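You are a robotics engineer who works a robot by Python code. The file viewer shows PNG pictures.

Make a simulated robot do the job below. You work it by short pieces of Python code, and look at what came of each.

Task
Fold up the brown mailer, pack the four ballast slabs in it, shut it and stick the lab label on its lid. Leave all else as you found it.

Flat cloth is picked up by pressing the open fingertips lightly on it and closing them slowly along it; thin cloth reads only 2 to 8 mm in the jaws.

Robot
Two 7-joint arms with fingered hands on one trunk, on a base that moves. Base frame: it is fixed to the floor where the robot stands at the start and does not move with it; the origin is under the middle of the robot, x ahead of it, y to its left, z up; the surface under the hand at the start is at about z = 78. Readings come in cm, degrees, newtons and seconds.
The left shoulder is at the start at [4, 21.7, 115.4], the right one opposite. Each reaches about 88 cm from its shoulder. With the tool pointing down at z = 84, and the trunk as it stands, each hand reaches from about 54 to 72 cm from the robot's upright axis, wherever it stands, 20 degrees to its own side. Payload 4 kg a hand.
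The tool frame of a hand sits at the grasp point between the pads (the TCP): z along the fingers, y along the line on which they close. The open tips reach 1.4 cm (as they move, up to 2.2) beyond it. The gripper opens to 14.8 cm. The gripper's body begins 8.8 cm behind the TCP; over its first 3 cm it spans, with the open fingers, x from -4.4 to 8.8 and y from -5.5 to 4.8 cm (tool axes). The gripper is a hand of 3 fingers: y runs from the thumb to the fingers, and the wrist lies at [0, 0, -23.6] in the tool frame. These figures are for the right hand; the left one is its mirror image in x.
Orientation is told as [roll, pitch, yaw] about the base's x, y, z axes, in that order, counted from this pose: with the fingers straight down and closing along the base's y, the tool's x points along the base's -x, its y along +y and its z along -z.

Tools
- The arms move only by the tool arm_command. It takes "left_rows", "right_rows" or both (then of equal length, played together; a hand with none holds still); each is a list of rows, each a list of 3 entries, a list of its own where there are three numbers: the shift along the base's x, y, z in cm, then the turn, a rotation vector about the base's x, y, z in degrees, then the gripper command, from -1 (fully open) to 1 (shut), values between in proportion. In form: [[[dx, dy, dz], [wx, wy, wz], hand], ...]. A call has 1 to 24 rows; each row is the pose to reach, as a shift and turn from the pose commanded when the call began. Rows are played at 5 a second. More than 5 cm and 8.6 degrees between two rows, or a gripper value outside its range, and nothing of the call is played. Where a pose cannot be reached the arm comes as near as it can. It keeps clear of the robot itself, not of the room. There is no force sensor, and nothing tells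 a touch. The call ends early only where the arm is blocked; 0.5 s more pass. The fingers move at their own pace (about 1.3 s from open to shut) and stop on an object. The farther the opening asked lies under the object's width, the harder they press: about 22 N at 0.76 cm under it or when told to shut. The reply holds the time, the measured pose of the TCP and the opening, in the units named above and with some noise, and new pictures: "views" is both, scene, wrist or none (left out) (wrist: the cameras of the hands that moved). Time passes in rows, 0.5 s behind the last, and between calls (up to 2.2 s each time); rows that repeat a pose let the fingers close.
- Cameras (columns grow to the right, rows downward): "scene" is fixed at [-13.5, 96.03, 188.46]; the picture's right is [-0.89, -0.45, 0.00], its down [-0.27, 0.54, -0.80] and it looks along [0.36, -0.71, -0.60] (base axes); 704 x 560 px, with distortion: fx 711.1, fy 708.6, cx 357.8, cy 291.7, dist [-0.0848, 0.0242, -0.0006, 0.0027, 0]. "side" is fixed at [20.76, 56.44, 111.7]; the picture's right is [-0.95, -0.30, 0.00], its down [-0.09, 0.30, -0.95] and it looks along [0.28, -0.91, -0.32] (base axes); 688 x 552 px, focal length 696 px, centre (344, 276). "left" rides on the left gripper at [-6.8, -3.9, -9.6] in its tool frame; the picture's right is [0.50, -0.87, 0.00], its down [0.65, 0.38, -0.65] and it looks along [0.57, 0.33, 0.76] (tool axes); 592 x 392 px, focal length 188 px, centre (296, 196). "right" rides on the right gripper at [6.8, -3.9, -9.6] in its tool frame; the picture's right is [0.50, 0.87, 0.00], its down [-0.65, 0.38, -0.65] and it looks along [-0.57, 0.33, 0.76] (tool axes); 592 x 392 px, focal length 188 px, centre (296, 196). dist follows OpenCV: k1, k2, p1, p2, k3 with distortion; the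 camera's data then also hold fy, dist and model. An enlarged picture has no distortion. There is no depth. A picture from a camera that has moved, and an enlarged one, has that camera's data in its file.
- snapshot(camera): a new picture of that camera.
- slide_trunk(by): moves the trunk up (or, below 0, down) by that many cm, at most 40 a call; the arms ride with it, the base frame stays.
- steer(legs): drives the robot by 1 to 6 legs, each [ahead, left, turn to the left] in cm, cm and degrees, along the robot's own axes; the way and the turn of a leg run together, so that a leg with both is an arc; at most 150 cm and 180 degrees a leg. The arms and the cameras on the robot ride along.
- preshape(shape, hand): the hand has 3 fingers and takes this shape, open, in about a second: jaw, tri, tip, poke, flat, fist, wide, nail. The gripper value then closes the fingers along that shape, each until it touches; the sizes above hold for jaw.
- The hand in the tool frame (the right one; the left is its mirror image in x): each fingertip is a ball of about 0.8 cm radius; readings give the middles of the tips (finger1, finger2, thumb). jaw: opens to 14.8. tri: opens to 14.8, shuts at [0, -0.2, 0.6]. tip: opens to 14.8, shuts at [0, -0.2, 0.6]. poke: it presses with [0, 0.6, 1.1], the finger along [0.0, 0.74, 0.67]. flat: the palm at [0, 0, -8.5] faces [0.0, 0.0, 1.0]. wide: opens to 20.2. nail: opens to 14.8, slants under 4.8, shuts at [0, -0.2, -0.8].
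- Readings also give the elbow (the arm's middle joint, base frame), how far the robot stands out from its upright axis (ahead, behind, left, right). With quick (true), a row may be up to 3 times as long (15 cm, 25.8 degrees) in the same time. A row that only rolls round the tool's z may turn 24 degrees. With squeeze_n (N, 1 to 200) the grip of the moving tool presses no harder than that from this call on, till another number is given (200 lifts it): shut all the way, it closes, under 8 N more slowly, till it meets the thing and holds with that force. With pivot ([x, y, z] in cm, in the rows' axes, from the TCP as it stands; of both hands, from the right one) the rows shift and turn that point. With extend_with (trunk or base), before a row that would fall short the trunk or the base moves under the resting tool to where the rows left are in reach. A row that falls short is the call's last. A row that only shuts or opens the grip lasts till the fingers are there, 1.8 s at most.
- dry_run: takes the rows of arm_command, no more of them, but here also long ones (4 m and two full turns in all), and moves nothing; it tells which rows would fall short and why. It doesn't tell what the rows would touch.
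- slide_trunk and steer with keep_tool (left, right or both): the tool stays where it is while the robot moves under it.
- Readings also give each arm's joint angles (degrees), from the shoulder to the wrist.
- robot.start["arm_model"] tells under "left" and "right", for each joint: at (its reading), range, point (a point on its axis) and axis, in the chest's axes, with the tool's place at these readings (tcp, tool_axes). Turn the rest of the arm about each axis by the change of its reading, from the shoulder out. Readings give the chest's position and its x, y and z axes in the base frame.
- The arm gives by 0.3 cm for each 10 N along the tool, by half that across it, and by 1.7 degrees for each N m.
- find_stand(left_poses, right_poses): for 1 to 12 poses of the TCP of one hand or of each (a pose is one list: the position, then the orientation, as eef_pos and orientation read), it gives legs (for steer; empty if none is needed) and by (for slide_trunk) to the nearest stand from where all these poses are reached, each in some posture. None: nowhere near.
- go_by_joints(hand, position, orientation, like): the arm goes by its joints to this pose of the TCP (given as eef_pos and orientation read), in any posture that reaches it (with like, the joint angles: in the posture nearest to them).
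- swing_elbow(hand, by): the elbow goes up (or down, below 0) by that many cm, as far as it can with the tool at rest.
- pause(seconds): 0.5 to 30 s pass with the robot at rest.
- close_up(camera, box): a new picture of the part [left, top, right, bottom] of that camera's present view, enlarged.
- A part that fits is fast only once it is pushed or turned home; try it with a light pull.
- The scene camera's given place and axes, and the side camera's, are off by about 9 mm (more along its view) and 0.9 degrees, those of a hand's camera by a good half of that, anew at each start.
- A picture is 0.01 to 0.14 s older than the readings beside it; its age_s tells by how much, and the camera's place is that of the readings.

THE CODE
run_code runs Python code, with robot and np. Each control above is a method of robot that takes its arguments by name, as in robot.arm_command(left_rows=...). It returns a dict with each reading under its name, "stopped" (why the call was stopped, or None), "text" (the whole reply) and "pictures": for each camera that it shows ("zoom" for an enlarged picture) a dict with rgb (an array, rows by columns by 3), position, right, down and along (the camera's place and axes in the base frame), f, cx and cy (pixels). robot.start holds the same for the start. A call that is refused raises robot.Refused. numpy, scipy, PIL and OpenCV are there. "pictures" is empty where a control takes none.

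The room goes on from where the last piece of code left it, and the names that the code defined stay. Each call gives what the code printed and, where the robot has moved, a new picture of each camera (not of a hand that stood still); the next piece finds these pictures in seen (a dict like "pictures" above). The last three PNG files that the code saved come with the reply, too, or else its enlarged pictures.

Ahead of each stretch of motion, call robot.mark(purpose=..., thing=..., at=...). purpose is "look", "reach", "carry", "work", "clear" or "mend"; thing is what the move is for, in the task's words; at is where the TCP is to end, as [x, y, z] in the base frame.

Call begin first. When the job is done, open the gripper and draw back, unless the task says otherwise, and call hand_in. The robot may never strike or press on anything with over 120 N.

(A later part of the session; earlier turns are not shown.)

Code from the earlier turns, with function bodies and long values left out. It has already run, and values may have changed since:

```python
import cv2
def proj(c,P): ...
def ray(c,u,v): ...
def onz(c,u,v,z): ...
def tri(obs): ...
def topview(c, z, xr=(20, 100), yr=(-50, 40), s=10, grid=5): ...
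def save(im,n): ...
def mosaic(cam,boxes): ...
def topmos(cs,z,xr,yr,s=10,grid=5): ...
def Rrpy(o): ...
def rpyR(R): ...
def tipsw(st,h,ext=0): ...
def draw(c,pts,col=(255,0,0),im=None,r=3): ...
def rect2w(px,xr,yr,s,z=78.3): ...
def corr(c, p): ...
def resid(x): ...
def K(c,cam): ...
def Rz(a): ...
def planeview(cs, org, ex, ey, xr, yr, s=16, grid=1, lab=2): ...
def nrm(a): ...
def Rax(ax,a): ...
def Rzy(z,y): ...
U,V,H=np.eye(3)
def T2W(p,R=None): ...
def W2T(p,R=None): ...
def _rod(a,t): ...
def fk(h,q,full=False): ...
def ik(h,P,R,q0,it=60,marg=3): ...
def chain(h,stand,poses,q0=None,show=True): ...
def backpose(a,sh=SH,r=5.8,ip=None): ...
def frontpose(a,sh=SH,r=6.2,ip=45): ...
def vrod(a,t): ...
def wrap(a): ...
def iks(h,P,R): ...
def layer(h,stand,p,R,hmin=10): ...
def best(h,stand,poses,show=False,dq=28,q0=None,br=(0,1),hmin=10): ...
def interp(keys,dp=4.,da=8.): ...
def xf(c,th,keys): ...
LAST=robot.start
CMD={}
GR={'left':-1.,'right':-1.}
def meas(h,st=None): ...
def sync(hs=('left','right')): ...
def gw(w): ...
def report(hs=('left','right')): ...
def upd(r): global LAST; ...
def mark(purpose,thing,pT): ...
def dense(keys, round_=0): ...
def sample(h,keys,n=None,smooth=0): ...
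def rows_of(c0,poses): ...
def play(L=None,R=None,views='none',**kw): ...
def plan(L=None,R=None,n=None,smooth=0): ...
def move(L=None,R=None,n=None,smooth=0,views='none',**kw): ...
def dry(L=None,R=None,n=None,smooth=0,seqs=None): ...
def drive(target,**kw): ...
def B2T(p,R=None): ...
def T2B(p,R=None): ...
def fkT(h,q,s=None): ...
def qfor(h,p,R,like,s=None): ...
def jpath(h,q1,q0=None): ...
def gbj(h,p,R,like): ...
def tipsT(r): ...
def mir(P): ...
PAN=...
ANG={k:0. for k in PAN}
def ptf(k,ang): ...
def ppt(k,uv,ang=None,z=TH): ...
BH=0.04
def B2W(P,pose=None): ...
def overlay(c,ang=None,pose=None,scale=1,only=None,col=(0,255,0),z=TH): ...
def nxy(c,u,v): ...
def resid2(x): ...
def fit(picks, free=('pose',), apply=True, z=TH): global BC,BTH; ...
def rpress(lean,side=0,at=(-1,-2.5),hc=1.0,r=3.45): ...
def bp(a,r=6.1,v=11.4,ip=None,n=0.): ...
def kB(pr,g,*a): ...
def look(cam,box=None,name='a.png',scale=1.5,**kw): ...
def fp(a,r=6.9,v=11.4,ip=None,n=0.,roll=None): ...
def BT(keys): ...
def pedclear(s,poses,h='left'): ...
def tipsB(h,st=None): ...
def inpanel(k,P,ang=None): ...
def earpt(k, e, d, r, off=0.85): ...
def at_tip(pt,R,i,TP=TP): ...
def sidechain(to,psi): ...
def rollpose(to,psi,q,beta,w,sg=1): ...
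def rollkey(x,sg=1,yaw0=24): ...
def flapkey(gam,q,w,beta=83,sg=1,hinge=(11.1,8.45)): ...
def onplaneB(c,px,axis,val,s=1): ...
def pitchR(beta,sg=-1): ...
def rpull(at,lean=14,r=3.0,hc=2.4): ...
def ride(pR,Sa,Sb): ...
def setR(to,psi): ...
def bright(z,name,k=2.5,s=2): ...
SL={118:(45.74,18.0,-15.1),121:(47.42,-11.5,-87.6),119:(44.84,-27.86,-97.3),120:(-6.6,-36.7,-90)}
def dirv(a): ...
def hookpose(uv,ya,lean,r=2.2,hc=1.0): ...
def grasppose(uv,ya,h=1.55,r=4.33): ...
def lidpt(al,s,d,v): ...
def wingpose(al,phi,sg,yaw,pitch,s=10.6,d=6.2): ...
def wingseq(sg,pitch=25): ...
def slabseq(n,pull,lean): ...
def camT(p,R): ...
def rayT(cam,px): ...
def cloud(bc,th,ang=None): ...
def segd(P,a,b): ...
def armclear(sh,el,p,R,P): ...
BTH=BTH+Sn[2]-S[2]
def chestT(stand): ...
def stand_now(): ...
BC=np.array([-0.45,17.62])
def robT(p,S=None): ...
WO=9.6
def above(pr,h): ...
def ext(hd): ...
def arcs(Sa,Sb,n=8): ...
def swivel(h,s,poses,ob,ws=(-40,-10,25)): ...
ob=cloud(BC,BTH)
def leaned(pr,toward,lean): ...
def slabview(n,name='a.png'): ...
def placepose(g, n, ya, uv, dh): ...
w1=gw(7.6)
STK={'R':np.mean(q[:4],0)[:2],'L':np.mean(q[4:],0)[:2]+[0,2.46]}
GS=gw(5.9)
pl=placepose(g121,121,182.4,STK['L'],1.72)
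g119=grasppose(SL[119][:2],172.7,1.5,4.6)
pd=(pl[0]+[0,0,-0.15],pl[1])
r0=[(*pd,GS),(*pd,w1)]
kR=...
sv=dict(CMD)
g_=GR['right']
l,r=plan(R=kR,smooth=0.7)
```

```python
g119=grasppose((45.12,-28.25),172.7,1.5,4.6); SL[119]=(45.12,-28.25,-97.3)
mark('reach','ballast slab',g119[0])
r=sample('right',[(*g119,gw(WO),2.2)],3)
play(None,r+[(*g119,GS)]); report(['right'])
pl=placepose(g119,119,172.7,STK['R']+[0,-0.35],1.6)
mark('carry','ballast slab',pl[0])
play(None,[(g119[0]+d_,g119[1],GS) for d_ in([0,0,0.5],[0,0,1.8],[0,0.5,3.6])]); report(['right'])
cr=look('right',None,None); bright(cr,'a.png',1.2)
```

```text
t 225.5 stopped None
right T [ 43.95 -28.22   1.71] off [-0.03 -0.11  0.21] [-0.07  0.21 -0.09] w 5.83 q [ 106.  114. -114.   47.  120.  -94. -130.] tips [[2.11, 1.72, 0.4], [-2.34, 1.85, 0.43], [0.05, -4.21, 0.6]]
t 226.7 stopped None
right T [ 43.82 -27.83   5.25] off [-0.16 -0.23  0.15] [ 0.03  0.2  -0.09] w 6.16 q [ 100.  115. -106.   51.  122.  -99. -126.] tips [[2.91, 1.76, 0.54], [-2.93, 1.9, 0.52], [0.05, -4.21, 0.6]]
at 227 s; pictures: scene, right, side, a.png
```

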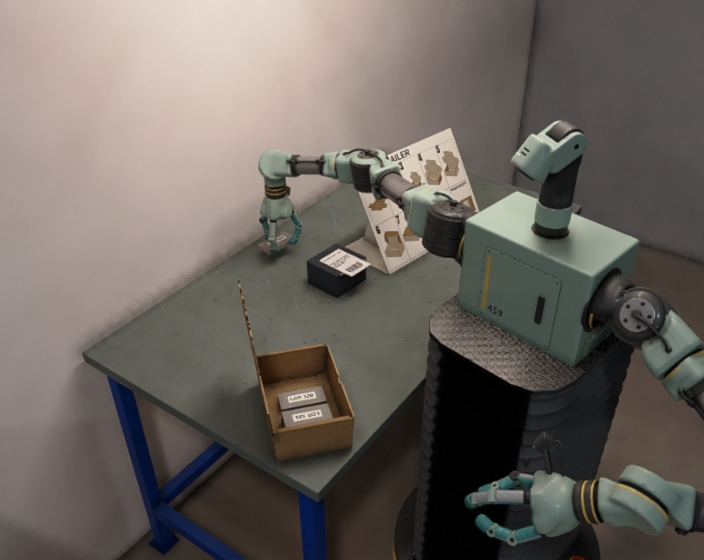

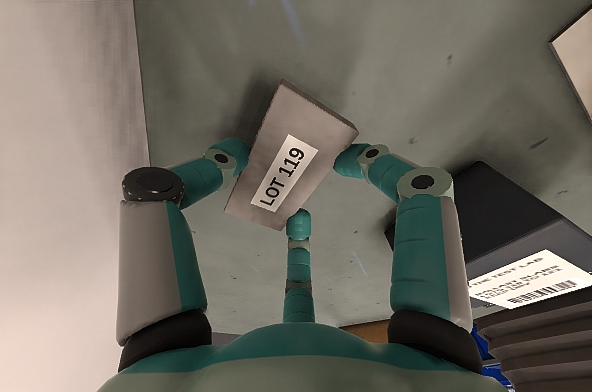

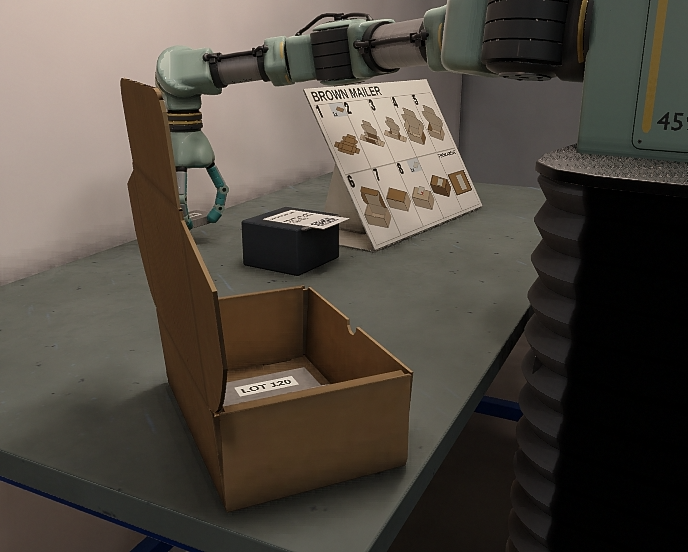

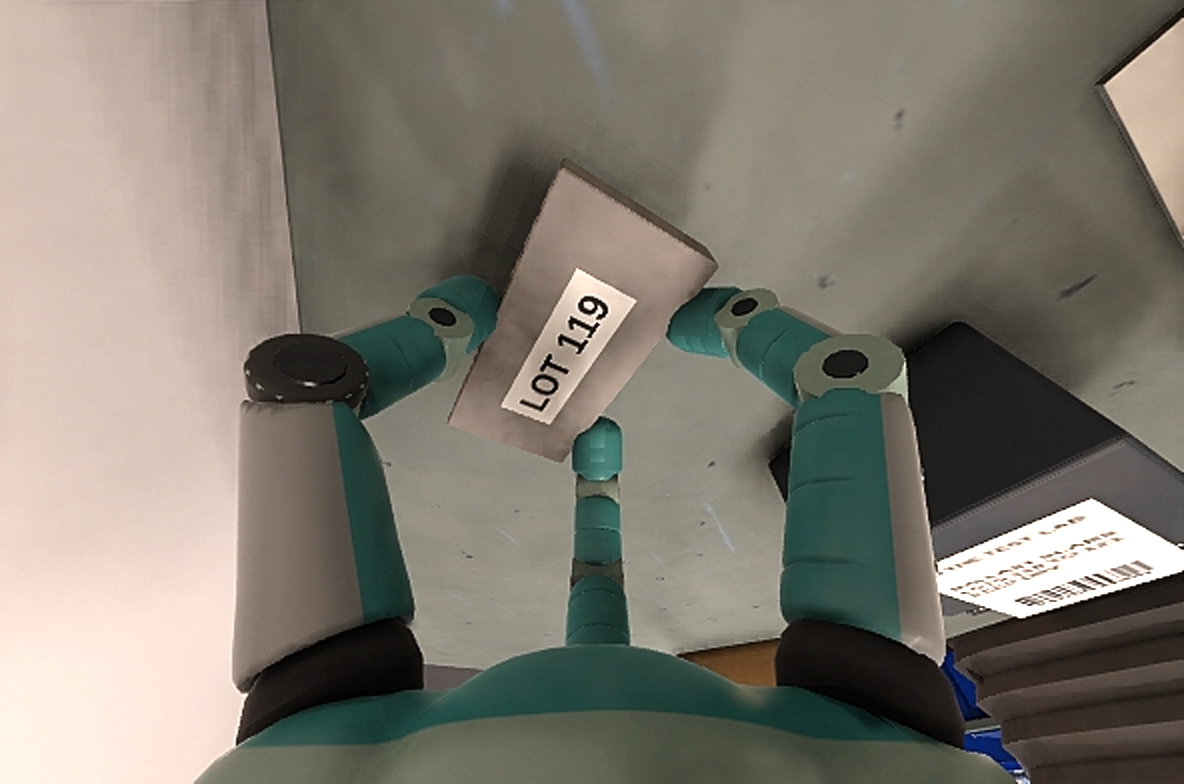

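```python
kR=[(np.array([42.5,-22,9.]),Rzy(-H,dirv(171)),GS,1.15),(np.array([36,-12,11.]),Rzy(-H,dirv(165)),GS,1.15),(np.array([13,1,12.]),Rzy(-H,dirv(151)),GS,1.15),(B2T([-1.6,-7,12]),Rzy(-H,dirv(143)),GS,1.15),(*above(pl,11.6),GS,1.3),(*above(pl,5.2),GS,1.5),(*pl,GS,3.5)]
l,r=plan(R=kR,smooth=0.8); dry(seqs=(None,r))
play(None,r); report(['right'])
cr=look('right',None,'a.png',2); sc=look('scene',[230,320,380,470],'b.png',1.5)
```

```text
22 rows; every row is in reach
right fingertips at the last pose, as now bent (base frame): [[42.3, -0.6, 80.7], [46.6, 3.3, 80.7], [48.4, -3.2, 80.6]]
t 231.7 stopped None
right T [ 1.13 15.59  3.59] off [-0.06 -0.1   0.49] [0.41 0.18 0.16] w 6.27 q [  62.   68.  -73.  127.  111. -108.   32.] tips [[3.02, 1.79, 0.49], [-2.88, 1.79, 0.53], [0.02, -4.3, 0.66]]
at 232 s; pictures: scene, right, side, a.png, b.png
```

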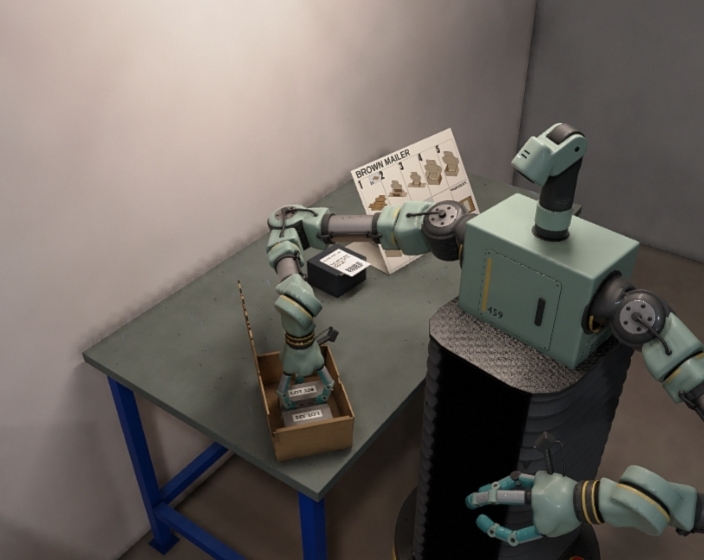

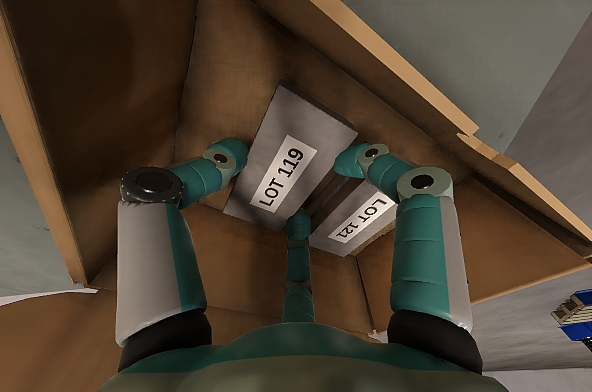

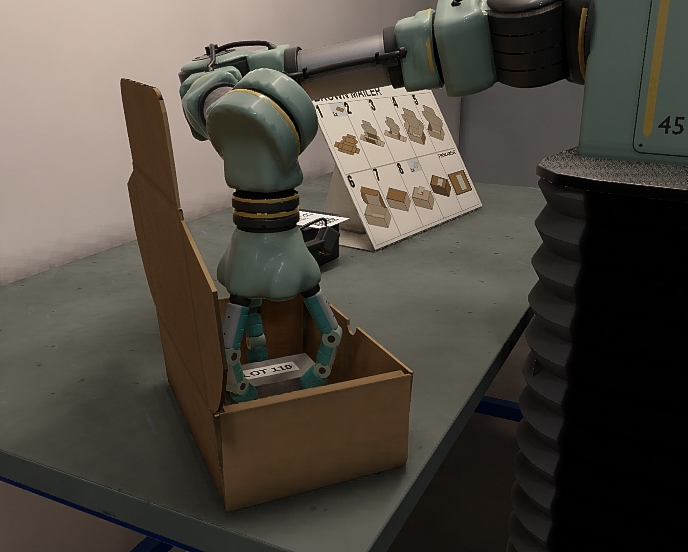

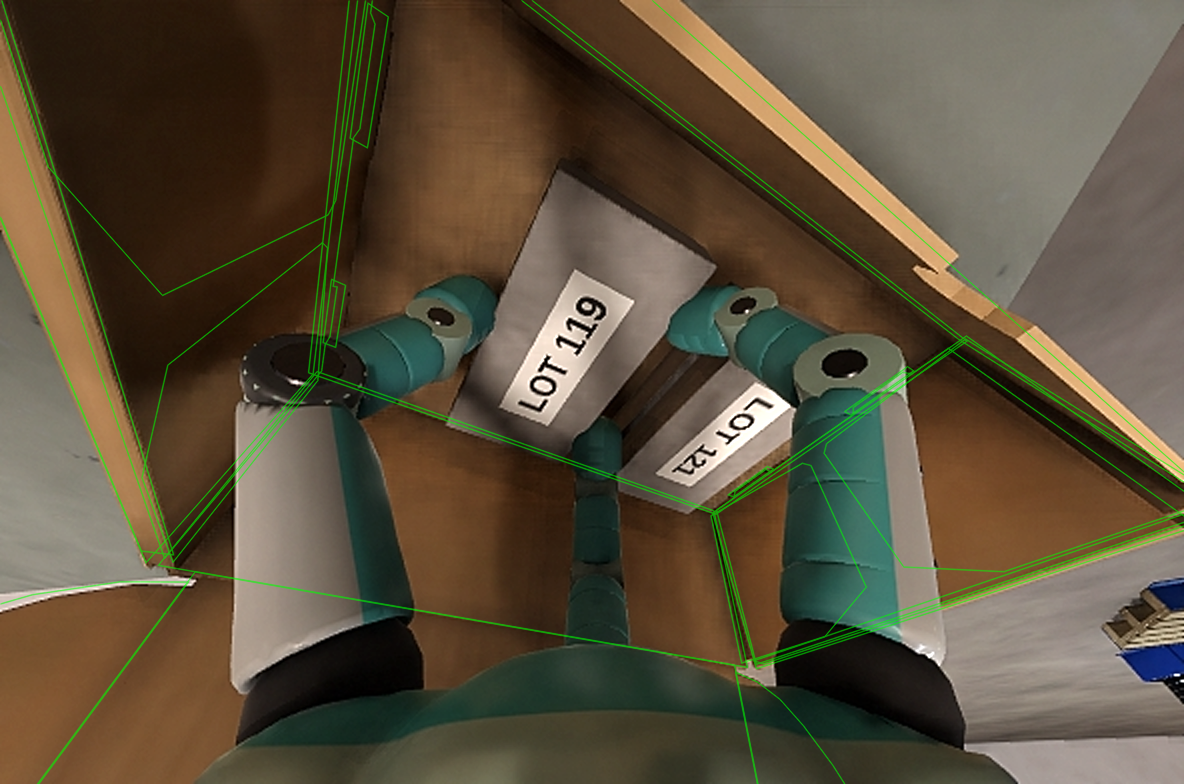

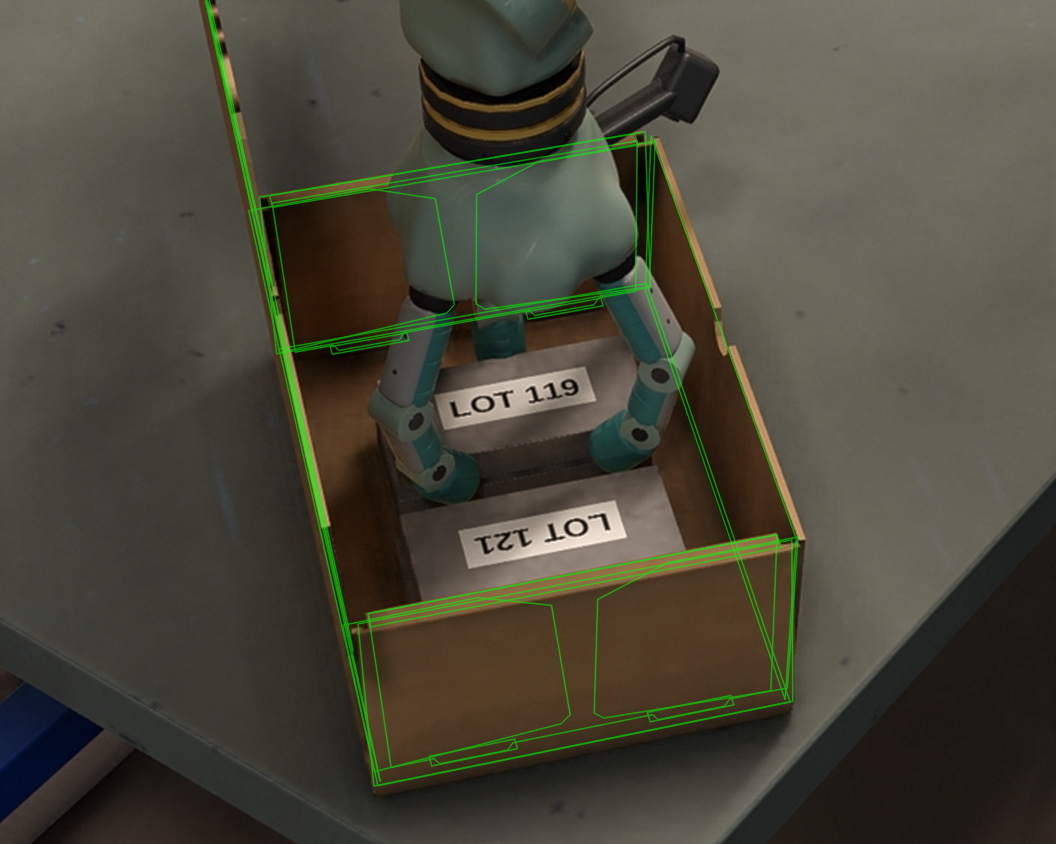

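```python
def lidang(al,phi=0,tau=0):
    a=dict(ANG); f=94.5-al; B=min(89.7,85.5+max(f,0)*0.5); a.update(B=B,lid=180-al-B,wL=phi,wR=phi,tuck=tau); return a
def yawpitch(sg,yaw,pitch):
    yw=np.radians(yaw); b=np.radians(pitch); zh=np.array([np.sin(yw),-sg*np.cos(yw),0])
    return Rzy(zh*np.cos(b)-H*np.sin(b),[np.cos(yw),sg*np.sin(yw),0])
WS,WD=10.9,5.8; PC=np.array([0,-0.3,0.25])
def wingkey(al,phi,sg,yaw,pitch,back=0):
    R=yawpitch(sg,yaw,pitch); p=ppt('wL' if sg>0 else 'wR',(15.92+WS,sg*(10.65+WD)),lidang(al,phi),z=0.125)[0]+[0,0,BH]
    return p-R@PC-back*R[:,2],R
WP=[(94.5,0,16,40),(94.5,15,22,38),(94,30,29,36),(93,45,36,34),(92,60,44,32),(90,75,52,30),(87,88,58,28),(83,93.5,60,26),(75,93.5,60,23),(65,93.5,60,19),(55,93.5,60,15),(45,93.5,60,12)]
def wingkeys(sg): return [wingkey(a,f,sg,y,p) for a,f,y,p in WP]
def tuckkey(al,tau,q,pitch=55,v=2.0,off=0.85,r=3.0):
    f=ppt('tuck',(30.9+q,v),lidang(al,93,tau),z=-off)[0]+[0,0,BH]; b=np.radians(pitch)
    R=Rzy([np.cos(b),0,-np.sin(b)],[np.sin(b),0,np.cos(b)]); return f-R@np.array([0,r/2,0.6]),R
Rbr=Rax(U,18)@yawpitch(-1,60,90); brace=(np.array([11.5,-1,5.]),Rbr); print(Rbr[:,2],(Rbr@tipsT(3).T).T)
for k in wingkeys(-1): print(np.round(k[0],1),end=' ')
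tk=[tuckkey(45,t,6.2) for t in(0,20,44,64)]+[tuckkey(40,85,5.8),tuckkey(33,104,5.3),tuckkey(26,105,5.3)]; print([np.round(k[0],1) for k in tk])
seqL=[wingkey(94.5,0,1,16,40,5)]+wingkeys(1)+[wingkey(45,93.5,1,60,12,4),(np.array([-13,8,24.]),tk[0][1])]+tk
seqR=[wingkey(94.5,0,-1,16,40,5)]+wingkeys(-1)+[wingkey(45,93.5,-1,60,12,4),(np.array([3,-19,14.]),yawpitch(-1,60,50)),(np.array([13,-10,10.]),Rbr),brace]
for C in([-42.3,-23,62,113.9],[-43,-26,58,113.9],[-44,-25,55,113.9],[-45,-24,52,113.9],[-42,-27,60,113.9]):
    print(C,'gap %.1f'%(-16-C[0]-ext(C[2])),[round(best(h,C,interp(xf(BC,BTH,s_)),br=(1,3))) for h,s_ in(('left',seqL),('right',seqR))])
C=[-43,-25,58,113.9]
print(best('left',C,interp(xf(BC,BTH,seqL)),br=(1,3),show=4)); swivel('right',C,xf(BC,BTH,seqR)[::2],ob,ws=(-40,-10,20))
```

```text
[ 0.    0.31 -0.95] [[ 3.    0.19 -0.57]
 [-1.5  -2.29 -1.37]
 [-1.5   2.66  0.23]]
[  9.4 -16.7  19.4] [  7.9 -16.5  19.5] [  6.3 -16.   19.6] [  4.8 -15.1  19.7] [  3.5 -13.9  19.6] [  2.4 -12.5  19.5] [  1.4 -11.2  19.1] [  0.6 -10.7  18.7] [ -0.8 -10.7  17.6] [ -2.2 -10.7  15.9] [ -3.4 -10.7  14.1] [ -4.2 -10.7  12.1] [array([-8.2,  2. , 23.7]), array([-9.7,  2. , 22.2]), array([-10.7,   2. ,  19.7]), array([-10.7,   2. ,  17.6]), array([-10.1,   2. ,  14.3]), array([-9.1,  2. , 11.5]), array([-9.3,  2. ,  9.6])]
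[-42.3, -23, 62, 113.9] gap 4.2 [14, 8]
[-43, -26, 58, 113.9] gap 4.3 [-199, -173]
[-44, -25, 55, 113.9] gap 4.9 [14, -173]
[-45, -24, 52, 113.9] gap 5.5 [12, -174]
[-42, -27, 60, 113.9] gap 3.6 [-200, -173]
0 [-10.7  36.9  22.7] [  79.    6.  -19.   31.  106. -112.   59.] m 16 el [-43.  22.  32.]
4 [-8.6 32.6 19.6] [ 70.  21. -53.  68. 111. -74.  75.] m 44 el [-51.  24.  26.]
8 [-8.6 28.2 19.5] [ 61.  25. -53.  97.  74. -65. 117.] m 47 el [-54.  23.  21.]
12 [-9.1 23.7 17.6] [ 46.  19. -47. 112.  45. -74. 137.] m 32 el [-54.  17.  13.]
16 [-13.1  20.4  12.5] [ 35.  28. -56. 119.  16. -51. 146.] m 24 el [-61.  15.  10.]
20 [-14.9  17.8  16. ] [ 54.  31. -66. 129.  42. -77. 143.] m 15 el [-59.  21.  18.]
24 [-14.9  15.2  20. ] [  82.   24.  -80.  128.   76. -101.  144.] m 16 el [-51.  25.  32.]
28 [-14.9  12.6  24. ] [ 102.   10.  -88.  118.  106. -115.  138.] m 26 el [-44.  22.  44.]
32 [-8.8 10.6 19.7] [  97.    1.  -92.  107.   98. -112.  135.] m 24 el [-38.  19.  40.]
36 [-7.9 11.6  9.6] [  87.   -0. -101.  103.   82. -103.  133.] m 23 el [-38.  19.  34.]
9.6701822954659
[21. 11. 23.] D61.0 [ 87  50 -77  49 156 -92  47]  |-40: m 29 lid 2.1 card15.3 |-10: m  8 lid 2.1 card15.0 |20: m-12 lid 2.1 card18.2
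[17. 13. 20.] D57.4 [ 79  54 -73  66 144 -74  52]  |-40: m 37 lid-2.1 card12.1 |-10: m 20 lid-2.1 card12.0 |20: m-11 lid-2.1 card16.3
[14. 11. 20.] D49.3 [ 69  64 -65  92 119 -51  74]  |-40: m 34 lid 1.0 card 7.4 |-10: m 45 lid 1.0 card 8.1 |20: m 17 lid 1.0 card13.3
[11. 11. 19.] D41.2 [ 60  66 -60 113  72 -45 123]  |-40: m 20 lid 4.0 card 6.7 |-10: m 31 lid 4.0 card 7.0 |20: m 21 lid 4.0 card12.9
[ 8. 11. 19.] D36.8 [ 55  64 -60 123  47 -52 152]  |-40: m 12 lid 6.1 card 6.7 |-10: m 20 lid 6.1 card 6.6 |20: m  0 lid 6.1 card12.1
[ 6.  9. 16.] D34.8 [ 36  64 -50 127  26 -46 159]  |-40: m  2 lid 8.8 card 7.1 |-10: m 13 lid 8.8 card 5.8 |20: m 15 lid 8.8 card 9.2
[ 5.  7. 12.] D35.6 [ 20  61 -43 125   0 -36 168]  |-40: m -7 lid10.5 card 8.8 |-10: m  4 lid10.5 card 5.6 |20: m 19 lid10.5 card 7.1
[16.  8. 14.] D44.9 [ 65  64 -64 104  88 -68 126]  |-40: m 25 lid 2.9 card 7.4 |-10: m 40 lid 2.9 card 7.7 |20: m 24 lid 2.9 card13.4
[ 7.8 25.6  5. ] out of reach
at 232 s; pictures: none, as the robot has not moved
```

```python
C=[-42,-22,62,113.9]
swivel('right',C,xf(BC,BTH,seqR)[::2]+xf(BC,BTH,[seqR[12]]),ob,ws=(-30,-5,20))
print(); swivel('left',C,xf(BC,BTH,seqL)[::2],ob,ws=(-30,-5,20))
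S=stand_now()
for s in arcs(S,C,4): print(np.round(s,1),'gap %.1f'%(-16-s[0]-ext(s[2])),'R',np.round(T2B(ride(above(pl,12),S,s)[0]),1),'L',np.round(T2B(ride(CMD['left'],S,s)[0]),1))
```

```text
[21. 11. 23.] D57.7 [ 87  64 -81  65 156 -86  48]  |-30: m 22 lid 2.1 card11.9 |-5: m  8 lid 2.1 card12.5 |20: m-12 lid 2.1 card16.2
[17. 13. 20.] D53.8 [ 77  67 -74  78 144 -68  52]  |-30: m 33 lid-2.1 card 9.7 |-5: m 20 lid-2.1 card10.3 |20: m -3 lid-2.1 card14.5
[14. 11. 20.] D45.8 [ 62  75 -61 101 118 -47  75]  |-30: m 39 lid 1.0 card 6.0 |-5: m 43 lid 1.0 card 7.5 |20: m 12 lid 1.0 card14.2
[11. 11. 19.] D37.4 [ 48  76 -50 121  69 -43 128]  |-30: m 23 lid 4.0 card 5.1 |-5: m 23 lid 4.0 card 6.8 |20: m  8 lid 4.0 card12.4
[ 8. 11. 19.] D32.9 [ 42  73 -49 131  44 -52 158]  |-30: m 13 lid 6.1 card 5.1 |-5: m 13 lid 6.1 card 6.2 |20: m  1 lid 6.1 card11.3
[ 6.  9. 16.] D31.3 [ 15  71 -32 135  22 -46 163]  |-30: m  9 lid 8.8 card 5.9 |-5: m  9 lid 8.8 card 5.7 |20: m  9 lid 8.8 card 8.2
[ 5.  7. 12.] D32.5 [ -2  65 -25 132  -5 -36 171]  |-30: m  2 lid10.5 card 8.0 |-5: m  1 lid10.5 card 5.7 |20: m 12 lid10.5 card 6.3
[16.  8. 14.] D41.2 [ 57  75 -58 113  86 -65 129]  |-30: m 31 lid 2.9 card 5.7 |-5: m 31 lid 2.9 card 7.2 |20: m 11 lid 2.9 card12.9
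[ 8. 26.  5.] D61.4 [ 79  27 -82  47 124 -91 116]  |-30: m 32 lid-3.8 card31.5 |-5: m 32 lid-4.0 card31.7 |20: m 23 lid-4.0 card33.5
[ 5.  7. 12.] D32.5 [ -2  65 -25 132  -5 -36 171]  |-30: m  2 lid10.5 card 8.0 |-5: m  1 lid10.5 card 5.7 |20: m 12 lid10.5 card 6.3

[-11.  37.  23.] D62.0 [ 90  15 -84  43 153 -81  48]  |-30: m 28 lid 2.1 card79.4 |-5: m 11 lid 2.1 card79.4 |20: m-11 lid 2.1 card79.4
[-8. 34. 20.] D59.1 [ 85  18 -84  59 140 -63  55]  |-30: m 38 lid-2.1 card75.0 |-5: m 24 lid-2.1 card75.0 |20: m -6 lid-2.1 card75.0
[-9. 31. 20.] D51.4 [ 83  27 -84  86 105 -43  89]  |-30: m 45 lid 1.0 card71.7 |-5: m 50 lid 1.0 card71.7 |20: m 32 lid 1.0 card71.7
[-8. 27. 19.] D44.7 [ 80  27 -86 104  58 -48 146]  |-30: m 40 lid 4.0 card67.4 |-5: m 26 lid 4.0 card67.4 |20: m  1 lid 4.0 card67.4
[-8. 25. 19.] D41.5 [ 78  24 -88 112  40 -61 172]  |-30: m 20 lid 6.1 card64.3 |-5: m  0 lid 6.1 card64.3 |20: m  9 lid 6.1 card64.3
[-10.  23.  16.] D39.1 [  71   26  -92  118   20  -60 -178]  |-30: m 17 lid 8.8 card62.3 |-5: m -6 lid 8.8 card62.3 |20: m 26 lid 8.8 card62.3
[-11.  21.  12.] D39.4 [  64   28  -96  117   -2  -58 -168]  |-30: m 12 lid10.5 card60.6 |-5: m  4 lid10.5 card60.6 |20: m 23 lid10.5 card60.6
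[-15.  13.  24.] D38.3 [  93    3  -78  119  114 -135  148]  |-30: m-90 lid19.4 card57.9 |-5: m 24 lid19.4 card57.9 |20: m 25 lid19.4 card57.9
[-8. 11. 22.] D44.2 [  91   -6  -81  106  104 -129  139]  |-30: m -3 lid15.9 card52.9 |-5: m 17 lid15.9 card52.9 |20: m 17 lid15.9 card52.9
[-9. 11. 18.] D43.1 [  87   -6  -85  108   98 -127  141]  |-30: m  5 lid16.6 card51.2 |-5: m 17 lid16.6 card51.2 |20: m 16 lid16.6 card51.2
[-8. 12. 12.] D44.6 [  81   -5  -91  104   86 -118  135]  |-30: m 16 lid14.6 card50.0 |-5: m 18 lid14.6 card50.0 |20: m 14 lid14.6 card50.0
[-37.1 -14.5  80.  113.9] gap 2.5 R [-0.3 -2.3 12. ] L [-18.6  47.5  21.9]
[-38.1 -16.5  75.5 113.9] gap 2.5 R [-3.5 -6.6 12. ] L [-17.7  44.6  21.9]
[-39.3 -18.5  71.  113.9] gap 2.7 R [ -6.9 -10.6  12. ] L [-17.1  41.5  21.9]
[-40.6 -20.3  66.5 113.9] gap 3.2 R [-10.6 -14.3  12. ] L [-16.7  38.5  21.9]
[-42.  -22.   62.  113.9] gap 3.9 R [-14.6 -17.7  12. ] L [-16.5  35.4  21.9]
at 232 s; pictures: none, as the robot has not moved
```

```python
def yawpitch(sg,yaw,pitch,roll=0):
    yw=np.radians(yaw); b=np.radians(pitch); zh=np.array([np.sin(yw),-sg*np.cos(yw),0])
    R=Rzy(zh*np.cos(b)-H*np.sin(b),[np.cos(yw),sg*np.sin(yw),0])
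    return Rax(R[:,2],sg*roll)@R
print(yawpitch(-1,60,12,15)[:,1],yawpitch(1,60,12,15)[:,1])
def wingkey(al,phi,sg,yaw,pitch,roll=0,back=0):
    R=yawpitch(sg,yaw,pitch,roll); p=ppt('wL' if sg>0 else 'wR',(15.92+WS,sg*(10.65+WD)),lidang(al,phi),z=0.125)[0]+[0,0,BH]
    return p-R@PC-back*R[:,2],R
WP=[(94.5,0,18,32,0),(94.5,15,23,32,0),(94,30,29,32,1),(93,45,35,31,3),(92,60,42,30,5),(90,75,49,29,8),(87,88,54,27,10),(83,93.5,56,25,12),(75,93.5,57,23,14),(65,93.5,57,20,16),(55,93.5,57,17,18),(45,93.5,57,15,18)]
def wingkeys(sg): return [wingkey(a,f,sg,y,p,ro) for a,f,y,p,ro in WP]
def handpts(p,R,r,h):
    # rough spheres: tip, last joint, knuckle, finger root; camera
    prof=[(r,0.5,0.8),(0.62*r+2.45,-1.4,0.9),(0.3*r+4.7,-4.1,1.1),(4.0,-8.5,1.1)]; out=[]
    for az in(30,150,270):
        d=np.array([np.cos(np.radians(az)),np.sin(np.radians(az)),0]); P=[(d*a+[0,0,z],rad) for a,z,rad in prof]
        for (a,ra),(b,rb) in zip(P[:-1],P[1:]): out+=[(p+R@(a+(b-a)*f),ra+(rb-ra)*f) for f in(0,.5)]
    out.append((p+R@np.array([6.8*(1 if h=='right' else -1)*1.1,-4.3,-10.6]),1.8)); return out
from matplotlib.path import Path as MPath
def paneld(k,P,ang):
    q=inpanel(k,P,ang); poly=np.array(PAN[k][3],float); z=abs(q[2]-0.125)-0.125
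    dd=-cv2.pointPolygonTest(poly.astype(np.float32),(float(q[0]),float(q[1])),True)
    return np.hypot(max(dd,0),max(z,0))
def clear(pr,r,h,ang,ks,skip=()):
    pts=handpts(*pr,r,h); o={}
    for k in ks:
        ds=[paneld(k,P,ang)-rad if i not in skip else 9 for i,(P,rad) in enumerate(pts)]; o[k]='%.1f@%d'%(min(ds),np.argmin(ds))
    return o
for w,k in zip(WP,wingkeys(-1)): print(w,clear(k,1.2,'right',lidang(w[0],w[1]),('wR','tuck','sR','oR','F'),skip=(0,6,12)))
for t in(30,50,64,72): print(t,clear(wingkeys(-1)[-1],1.2,'right',lidang(45,93.5,t),('tuck',)))
swivel('right',C,xf(BC,BTH,wingkeys(-1))[1::2],ob,ws=(-30,-5,20)); swivel('left',C,xf(BC,BTH,wingkeys(1))[1::2],ob,ws=(-30,-5,20))
```

```text
[ 0.53 -0.81  0.25] [0.53 0.81 0.25]
Traceback (most recent call last):
  File "code125", line 18, in <module>
    from matplotlib.path import Path as MPath
ModuleNotFoundError: No module named 'matplotlib'
at 232 s; pictures: none, as the robot has not moved
```

```python
def paneld(k,P,ang):
    q=inpanel(k,P,ang); poly=np.array(PAN[k][3],float); z=abs(q[2]-0.125)-0.125
    dd=-cv2.pointPolygonTest(poly.astype(np.float32),(float(q[0]),float(q[1])),True)
    return np.hypot(max(dd,0),max(z,0))
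def clear(pr,r,h,ang,ks,skip=()):
    pts=handpts(*pr,r,h); o={}
    for k in ks:
        ds=[paneld(k,P,ang)-rad if i not in skip else 9 for i,(P,rad) in enumerate(pts)]; o[k]='%.1f@%d'%(min(ds),np.argmin(ds))
    return o
for w,k in zip(WP,wingkeys(-1)): print(w,clear(k,1.2,'right',lidang(w[0],w[1]),('wR','tuck','sR','oR','F'),skip=(0,6,12)))
for t in(30,50,64,72): print(t,clear(wingkeys(-1)[-1],1.2,'right',lidang(45,93.5,t),('tuck',)))
swivel('right',C,xf(BC,BTH,wingkeys(-1))[1::2],ob,ws=(-30,-5,20)); swivel('left',C,xf(BC,BTH,wingkeys(1))[1::2],ob,ws=(-30,-5,20))
```

```text
(94.5, 0, 18, 32, 0) {'wR': '0.0@7', 'tuck': '5.8@1', 'sR': '9.0@0', 'oR': '9.0@0', 'F': '9.0@0'}
(94.5, 15, 23, 32, 0) {'wR': '0.3@7', 'tuck': '5.7@1', 'sR': '9.0@0', 'oR': '9.0@0', 'F': '9.0@0'}
(94, 30, 29, 32, 1) {'wR': '0.4@1', 'tuck': '5.4@1', 'sR': '9.0@0', 'oR': '9.0@0', 'F': '9.0@0'}
(93, 45, 35, 31, 3) {'wR': '0.3@1', 'tuck': '5.2@1', 'sR': '9.0@0', 'oR': '9.0@0', 'F': '9.0@0'}
(92, 60, 42, 30, 5) {'wR': '0.2@1', 'tuck': '4.9@1', 'sR': '9.0@0', 'oR': '9.0@0', 'F': '9.0@0'}
(90, 75, 49, 29, 8) {'wR': '-0.0@1', 'tuck': '4.6@2', 'sR': '9.0@0', 'oR': '9.0@0', 'F': '9.0@0'}
(87, 88, 54, 27, 10) {'wR': '-0.2@1', 'tuck': '4.2@2', 'sR': '8.4@8', 'oR': '8.5@8', 'F': '9.0@0'}
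(83, 93.5, 56, 25, 12) {'wR': '-0.3@1', 'tuck': '4.0@2', 'sR': '7.8@8', 'oR': '7.9@8', 'F': '9.0@0'}
(75, 93.5, 57, 23, 14) {'wR': '-0.4@1', 'tuck': '3.7@2', 'sR': '6.7@8', 'oR': '6.8@8', 'F': '8.7@16'}
(65, 93.5, 57, 20, 16) {'wR': '-0.4@1', 'tuck': '3.4@2', 'sR': '5.2@8', 'oR': '5.3@8', 'F': '6.6@15'}
(55, 93.5, 57, 17, 18) {'wR': '-0.4@1', 'tuck': '3.0@3', 'sR': '3.5@8', 'oR': '3.5@8', 'F': '4.4@15'}
(45, 93.5, 57, 15, 18) {'wR': '-0.4@1', 'tuck': '2.6@3', 'sR': '1.5@7', 'oR': '1.6@7', 'F': '2.4@15'}
30 {'tuck': '2.1@4'}
50 {'tuck': '1.8@4'}
64 {'tuck': '1.4@3'}
72 {'tuck': '1.2@3'}
[17. 13. 20.] D53.6 [ 71  68 -70  79 148 -63  46]  |-30: m 31 lid-2.1 card 8.6 |-5: m 16 lid-2.1 card 9.2 |20: m -9 lid-2.1 card13.2
[14. 11. 20.] D46.1 [ 57  75 -57 101 122 -45  65]  |-30: m 37 lid 1.0 card 5.7 |-5: m 42 lid 1.0 card 7.2 |20: m 13 lid 1.0 card12.3
[11. 11. 19.] D38.3 [ 46  76 -48 119  74 -39 111]  |-30: m 25 lid 3.9 card 5.1 |-5: m 25 lid 3.9 card 6.7 |20: m  8 lid 3.9 card12.2
[ 8. 11. 19.] D34.0 [ 38  74 -45 129  46 -45 137]  |-30: m 15 lid 6.0 card 5.0 |-5: m 15 lid 6.0 card 6.1 |20: m -2 lid 6.0 card11.0
[ 6.  9. 16.] D32.0 [ 14  72 -29 133  28 -41 140]  |-30: m 11 lid 8.7 card 5.9 |-5: m 11 lid 8.7 card 5.8 |20: m -7 lid 8.7 card 8.4
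[ 5.  7. 12.] D32.7 [ -2  66 -22 132   6 -33 143]  |-30: m  4 lid10.4 card 7.5 |-5: m 12 lid10.4 card 5.7 |20: m -1 lid10.4 card 6.7
[-8. 34. 20.] D58.5 [ 83  21 -84  61 143 -57  49]  |-30: m 40 lid-2.1 card75.0 |-5: m 21 lid-2.1 card75.0 |20: m -7 lid-2.1 card75.0
[-9. 31. 20.] D51.4 [ 82  28 -84  86 107 -39  80]  |-30: m 46 lid 1.0 card71.7 |-5: m 51 lid 1.0 card71.7 |20: m 23 lid 1.0 card71.7
[-8. 27. 19.] D45.2 [ 80  28 -85 103  60 -43 131]  |-30: m 41 lid 3.9 card67.6 |-5: m 41 lid 3.9 card67.6 |20: m 14 lid 3.9 card67.6
[-8. 25. 19.] D42.0 [ 77  26 -88 111  40 -53 153]  |-30: m 33 lid 6.0 card64.6 |-5: m 19 lid 6.0 card64.6 |20: m -1 lid 6.0 card64.6
[-10.  23.  16.] D39.6 [ 72  28 -91 117  23 -55 160]  |-30: m 27 lid 8.7 card62.6 |-5: m 12 lid 8.7 card62.6 |20: m  8 lid 8.7 card62.6
[-11.  21.  12.] D39.4 [ 65  29 -94 117   4 -53 167]  |-30: m 25 lid10.4 card60.8 |-5: m  5 lid10.4 card60.8 |20: m 10 lid10.4 card60.8
at 232 s; pictures: none, as the robot has not moved
```

```python
WP=[(94.5,0,18,32,0),(94.5,15,23,31,0),(94,30,29,30,1),(93,45,35,28,2),(92,60,42,26,4),(90,75,49,24,6),(87,88,54,22,8),(83,93.5,56,21,9),(75,93.5,57,19,10),(65,93.5,57,17,11),(55,93.5,57,16,12),(45,93.5,57,15,13)]
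mark('clear','ballast slab',above(pl,12)[0])
g_=GR['right']; GR['right']=w1; l,r=plan(R=[(*above(pl,5.5),w1,1.6),(*above(pl,12),w1)]); GR['right']=g_
play(None,[(*CMD['right'],w1)]+r)
mark('reach','brown mailer',B2T(wingkeys(-1)[0][0]))
drive(C[:3]); sync(); report()
sc=look('scene',[190,270,400,480],'a.png',1.5); sd=look('side',[80,60,480,540],'b.png',1.5); cl=look('left',None,'c.png',2)
```

```text
[np.float64(-41.920488740163556), np.float64(-21.96782650037644), np.float64(61.91270670495315), 113.08] None
t 236.5 stopped None
left T [-38.33  27.39  21.92] off [0. 0. 0.] [0. 0. 0.] w 2.62 q [ 39.  67. -30. 120. 126. -62.  76.] tips [[-1.88, 1.15, 0.59], [1.93, 1.14, 0.7], [0.05, -2.16, 0.57]]
right T [ 3.52 -5.33 12.13] off [0. 0. 0.] [0. 0. 0.] w 7.6 q [  77.   69.  -73.  129.  130. -119.   40.] tips [[3.88, 2.28, 0.63], [-3.87, 2.29, 0.58], [0.04, -4.64, 0.61]]
at 236 s; pictures: scene, right, left, side, a.png, b.png, c.png
```

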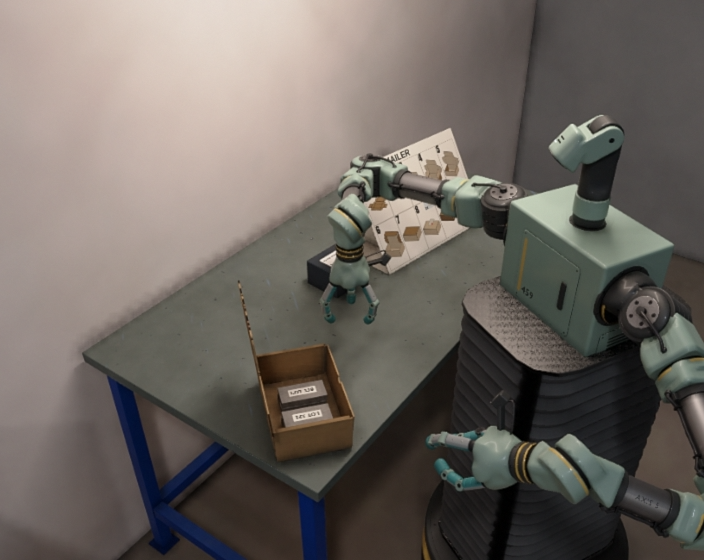

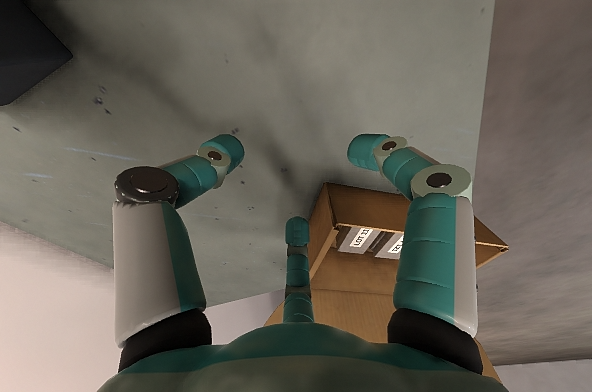

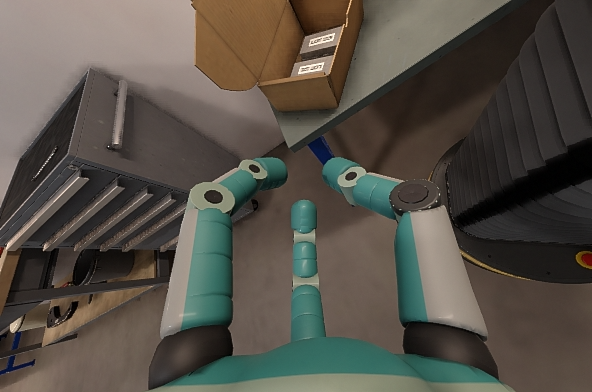

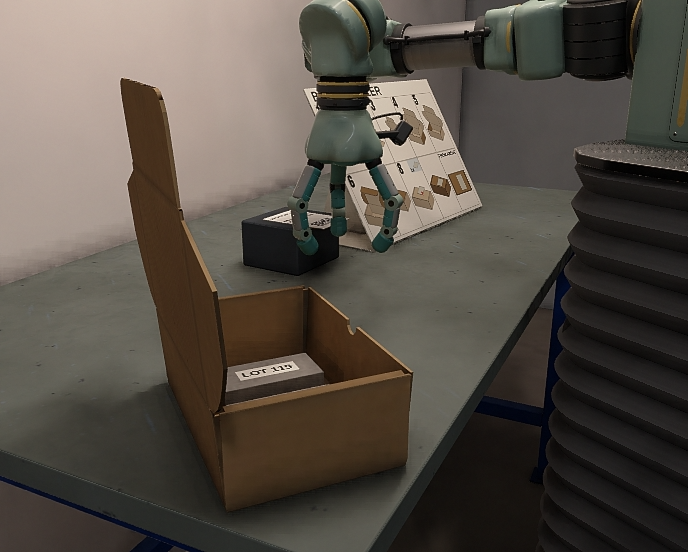

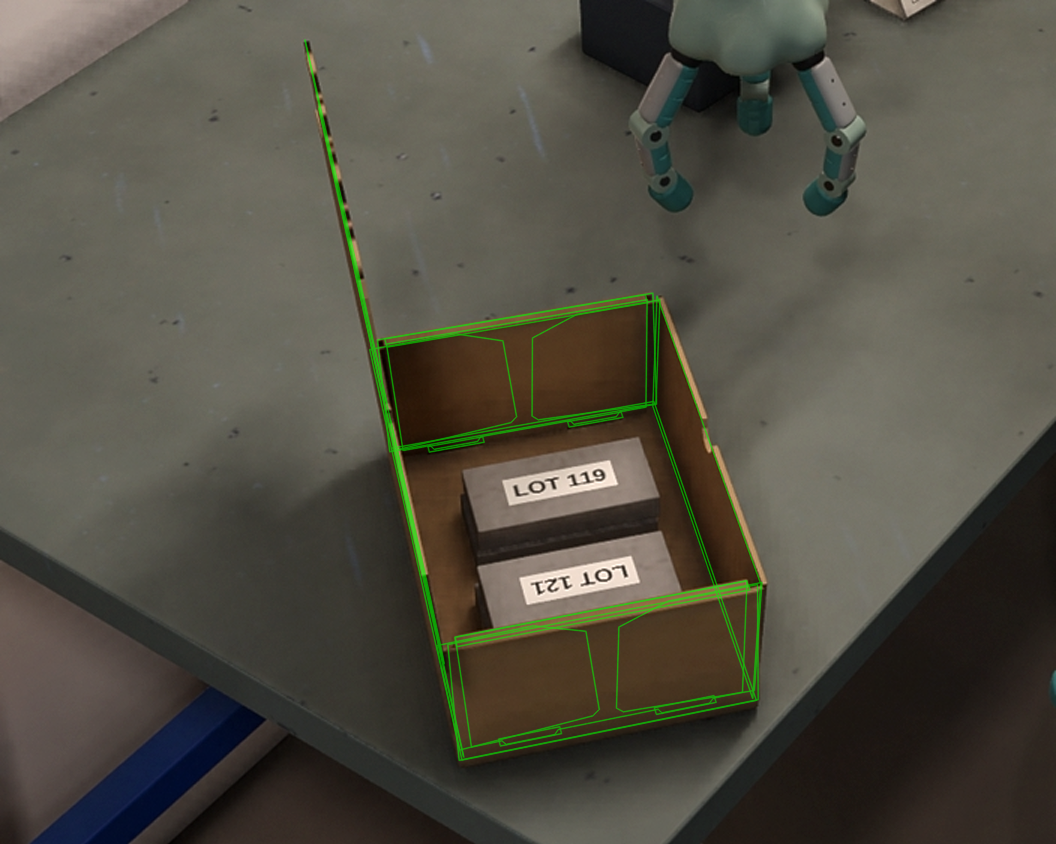

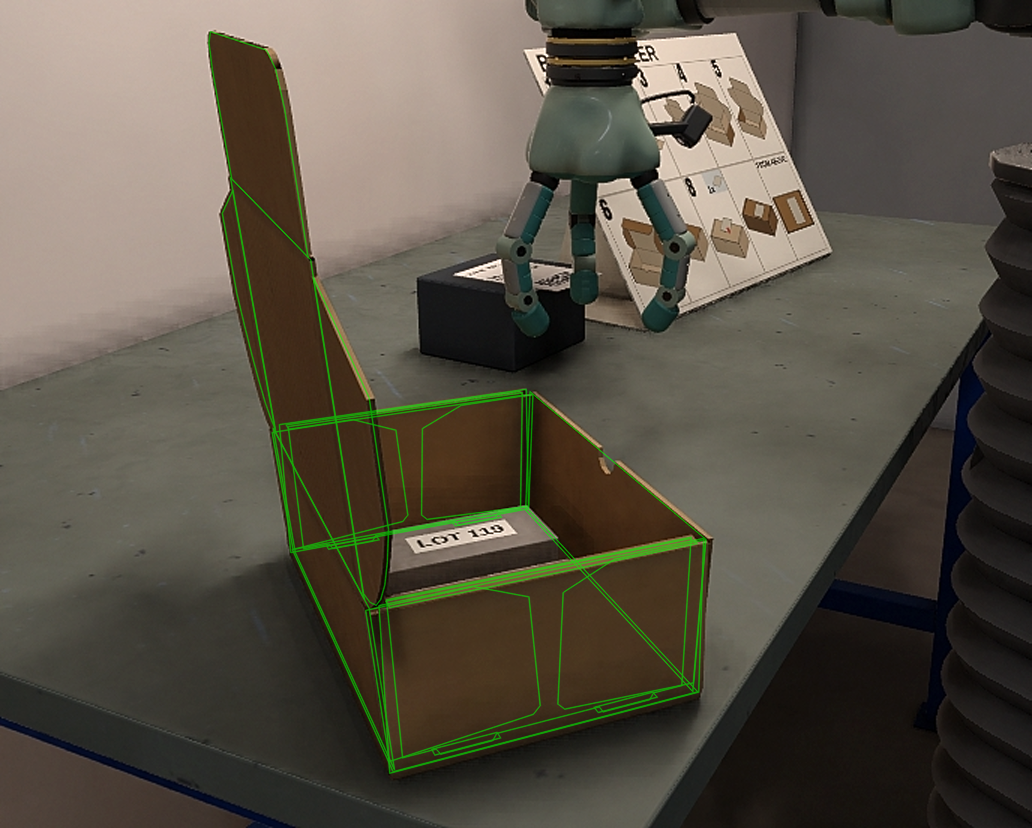

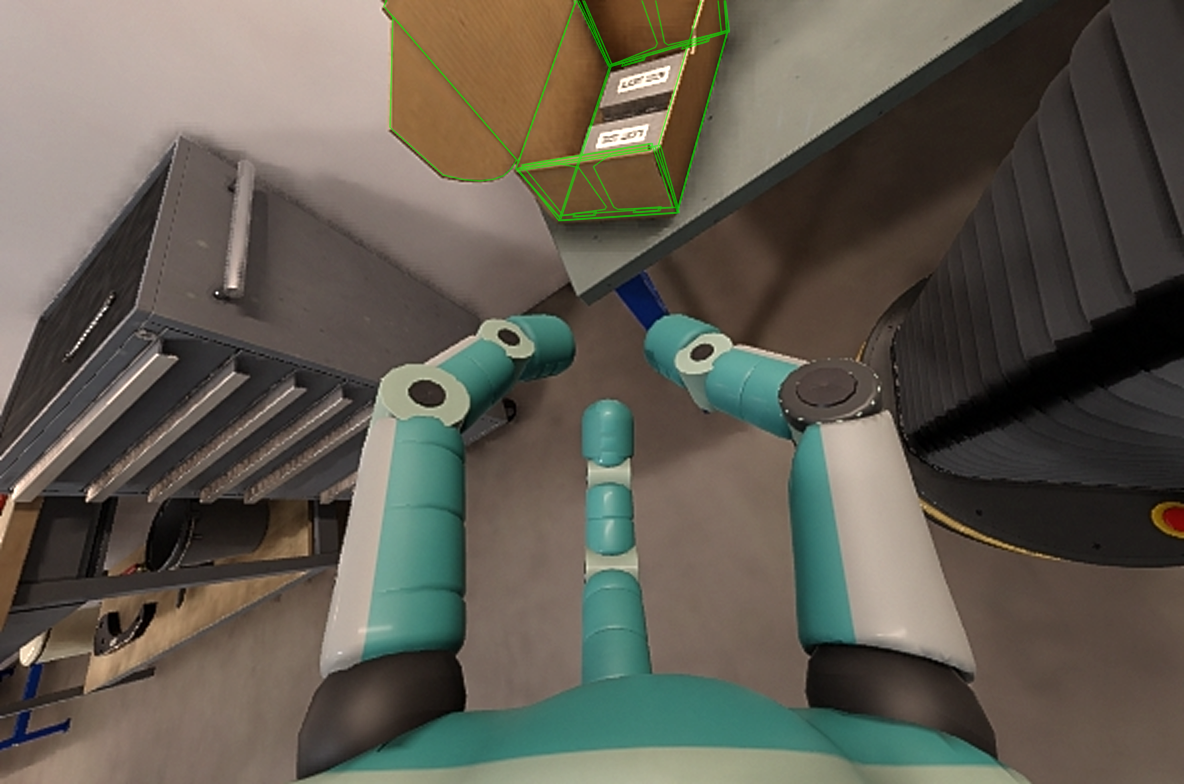

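```python
gO=gw(3.8); gP=gw(0.0)
pre={sg:wingkey(94.5,0,sg,18,32,0,4.3) for sg in(1,-1)}
kL=[kB((pre[1][0]+[-6,3.5,1],pre[1][1]),gO),kB(pre[1],gO,1.3)]
kR=[kB((pre[-1][0]+[-7,-3,-1],Rz(12)@Rax(U,-12)@pre[-1][1]),gO),kB(pre[-1],gO,1.3)]
wL=[kB(k,gP) for k in wingkeys(1)]; wR=[kB(k,gP) for k in wingkeys(-1)]
l,r=plan(kL,kR,smooth=1)
a=dict(left_rows=rows_of(CMD['left'],l[::2][-10:]+[l[-1]]+wL),right_rows=rows_of(CMD['right'],r[::2][-10:]+[r[-1]]+wR))
print(len(l),robot.dry_run(**a)['text'])
swivel('right',stand_now(),[x[:2] for x in r[::3]],ob,ws=(-30,-5,20))
```

```text
15 every row is in reach
left fingertips at the last pose, as now bent (base frame): [[35.3, 8.1, 91.9], [34.4, 8.9, 88.3], [35.1, 5.3, 89.4]]
right fingertips at the last pose, as now bent (base frame): [[50.2, -7.4, 94.2], [51.3, -9.8, 86.8], [44.1, -7.1, 89.0]]
[ 4. -5. 13.] D35.5 [  79   70  -75  126  130 -116   37]  |-30: m  2 lid17.4 card 8.1 |-5: m 18 lid17.4 card 9.2 |20: m 13 lid17.4 card16.5
[ 8. -3. 15.] D42.4 [  83   73  -77  110  137 -108   33]  |-30: m 15 lid13.3 card 7.5 |-5: m 27 lid13.3 card 9.0 |20: m 17 lid13.3 card16.0
[12. -0. 17.] D48.1 [  84   73  -78   95  145 -102   34]  |-30: m 17 lid 9.9 card 7.5 |-5: m 19 lid 9.9 card 9.0 |20: m 11 lid 9.9 card15.3
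[15.  2. 19.] D52.3 [ 84  73 -78  83 153 -97  38]  |-30: m 16 lid 7.5 card 7.5 |-5: m 11 lid 7.5 card 9.0 |20: m -2 lid 7.5 card14.4
[19.  6. 21.] D55.4 [ 82  71 -77  73 158 -88  42]  |-30: m 18 lid 4.5 card 8.2 |-5: m  6 lid 4.5 card 9.2 |20: m-13 lid 4.5 card13.6
at 236 s; pictures: scene, side
```

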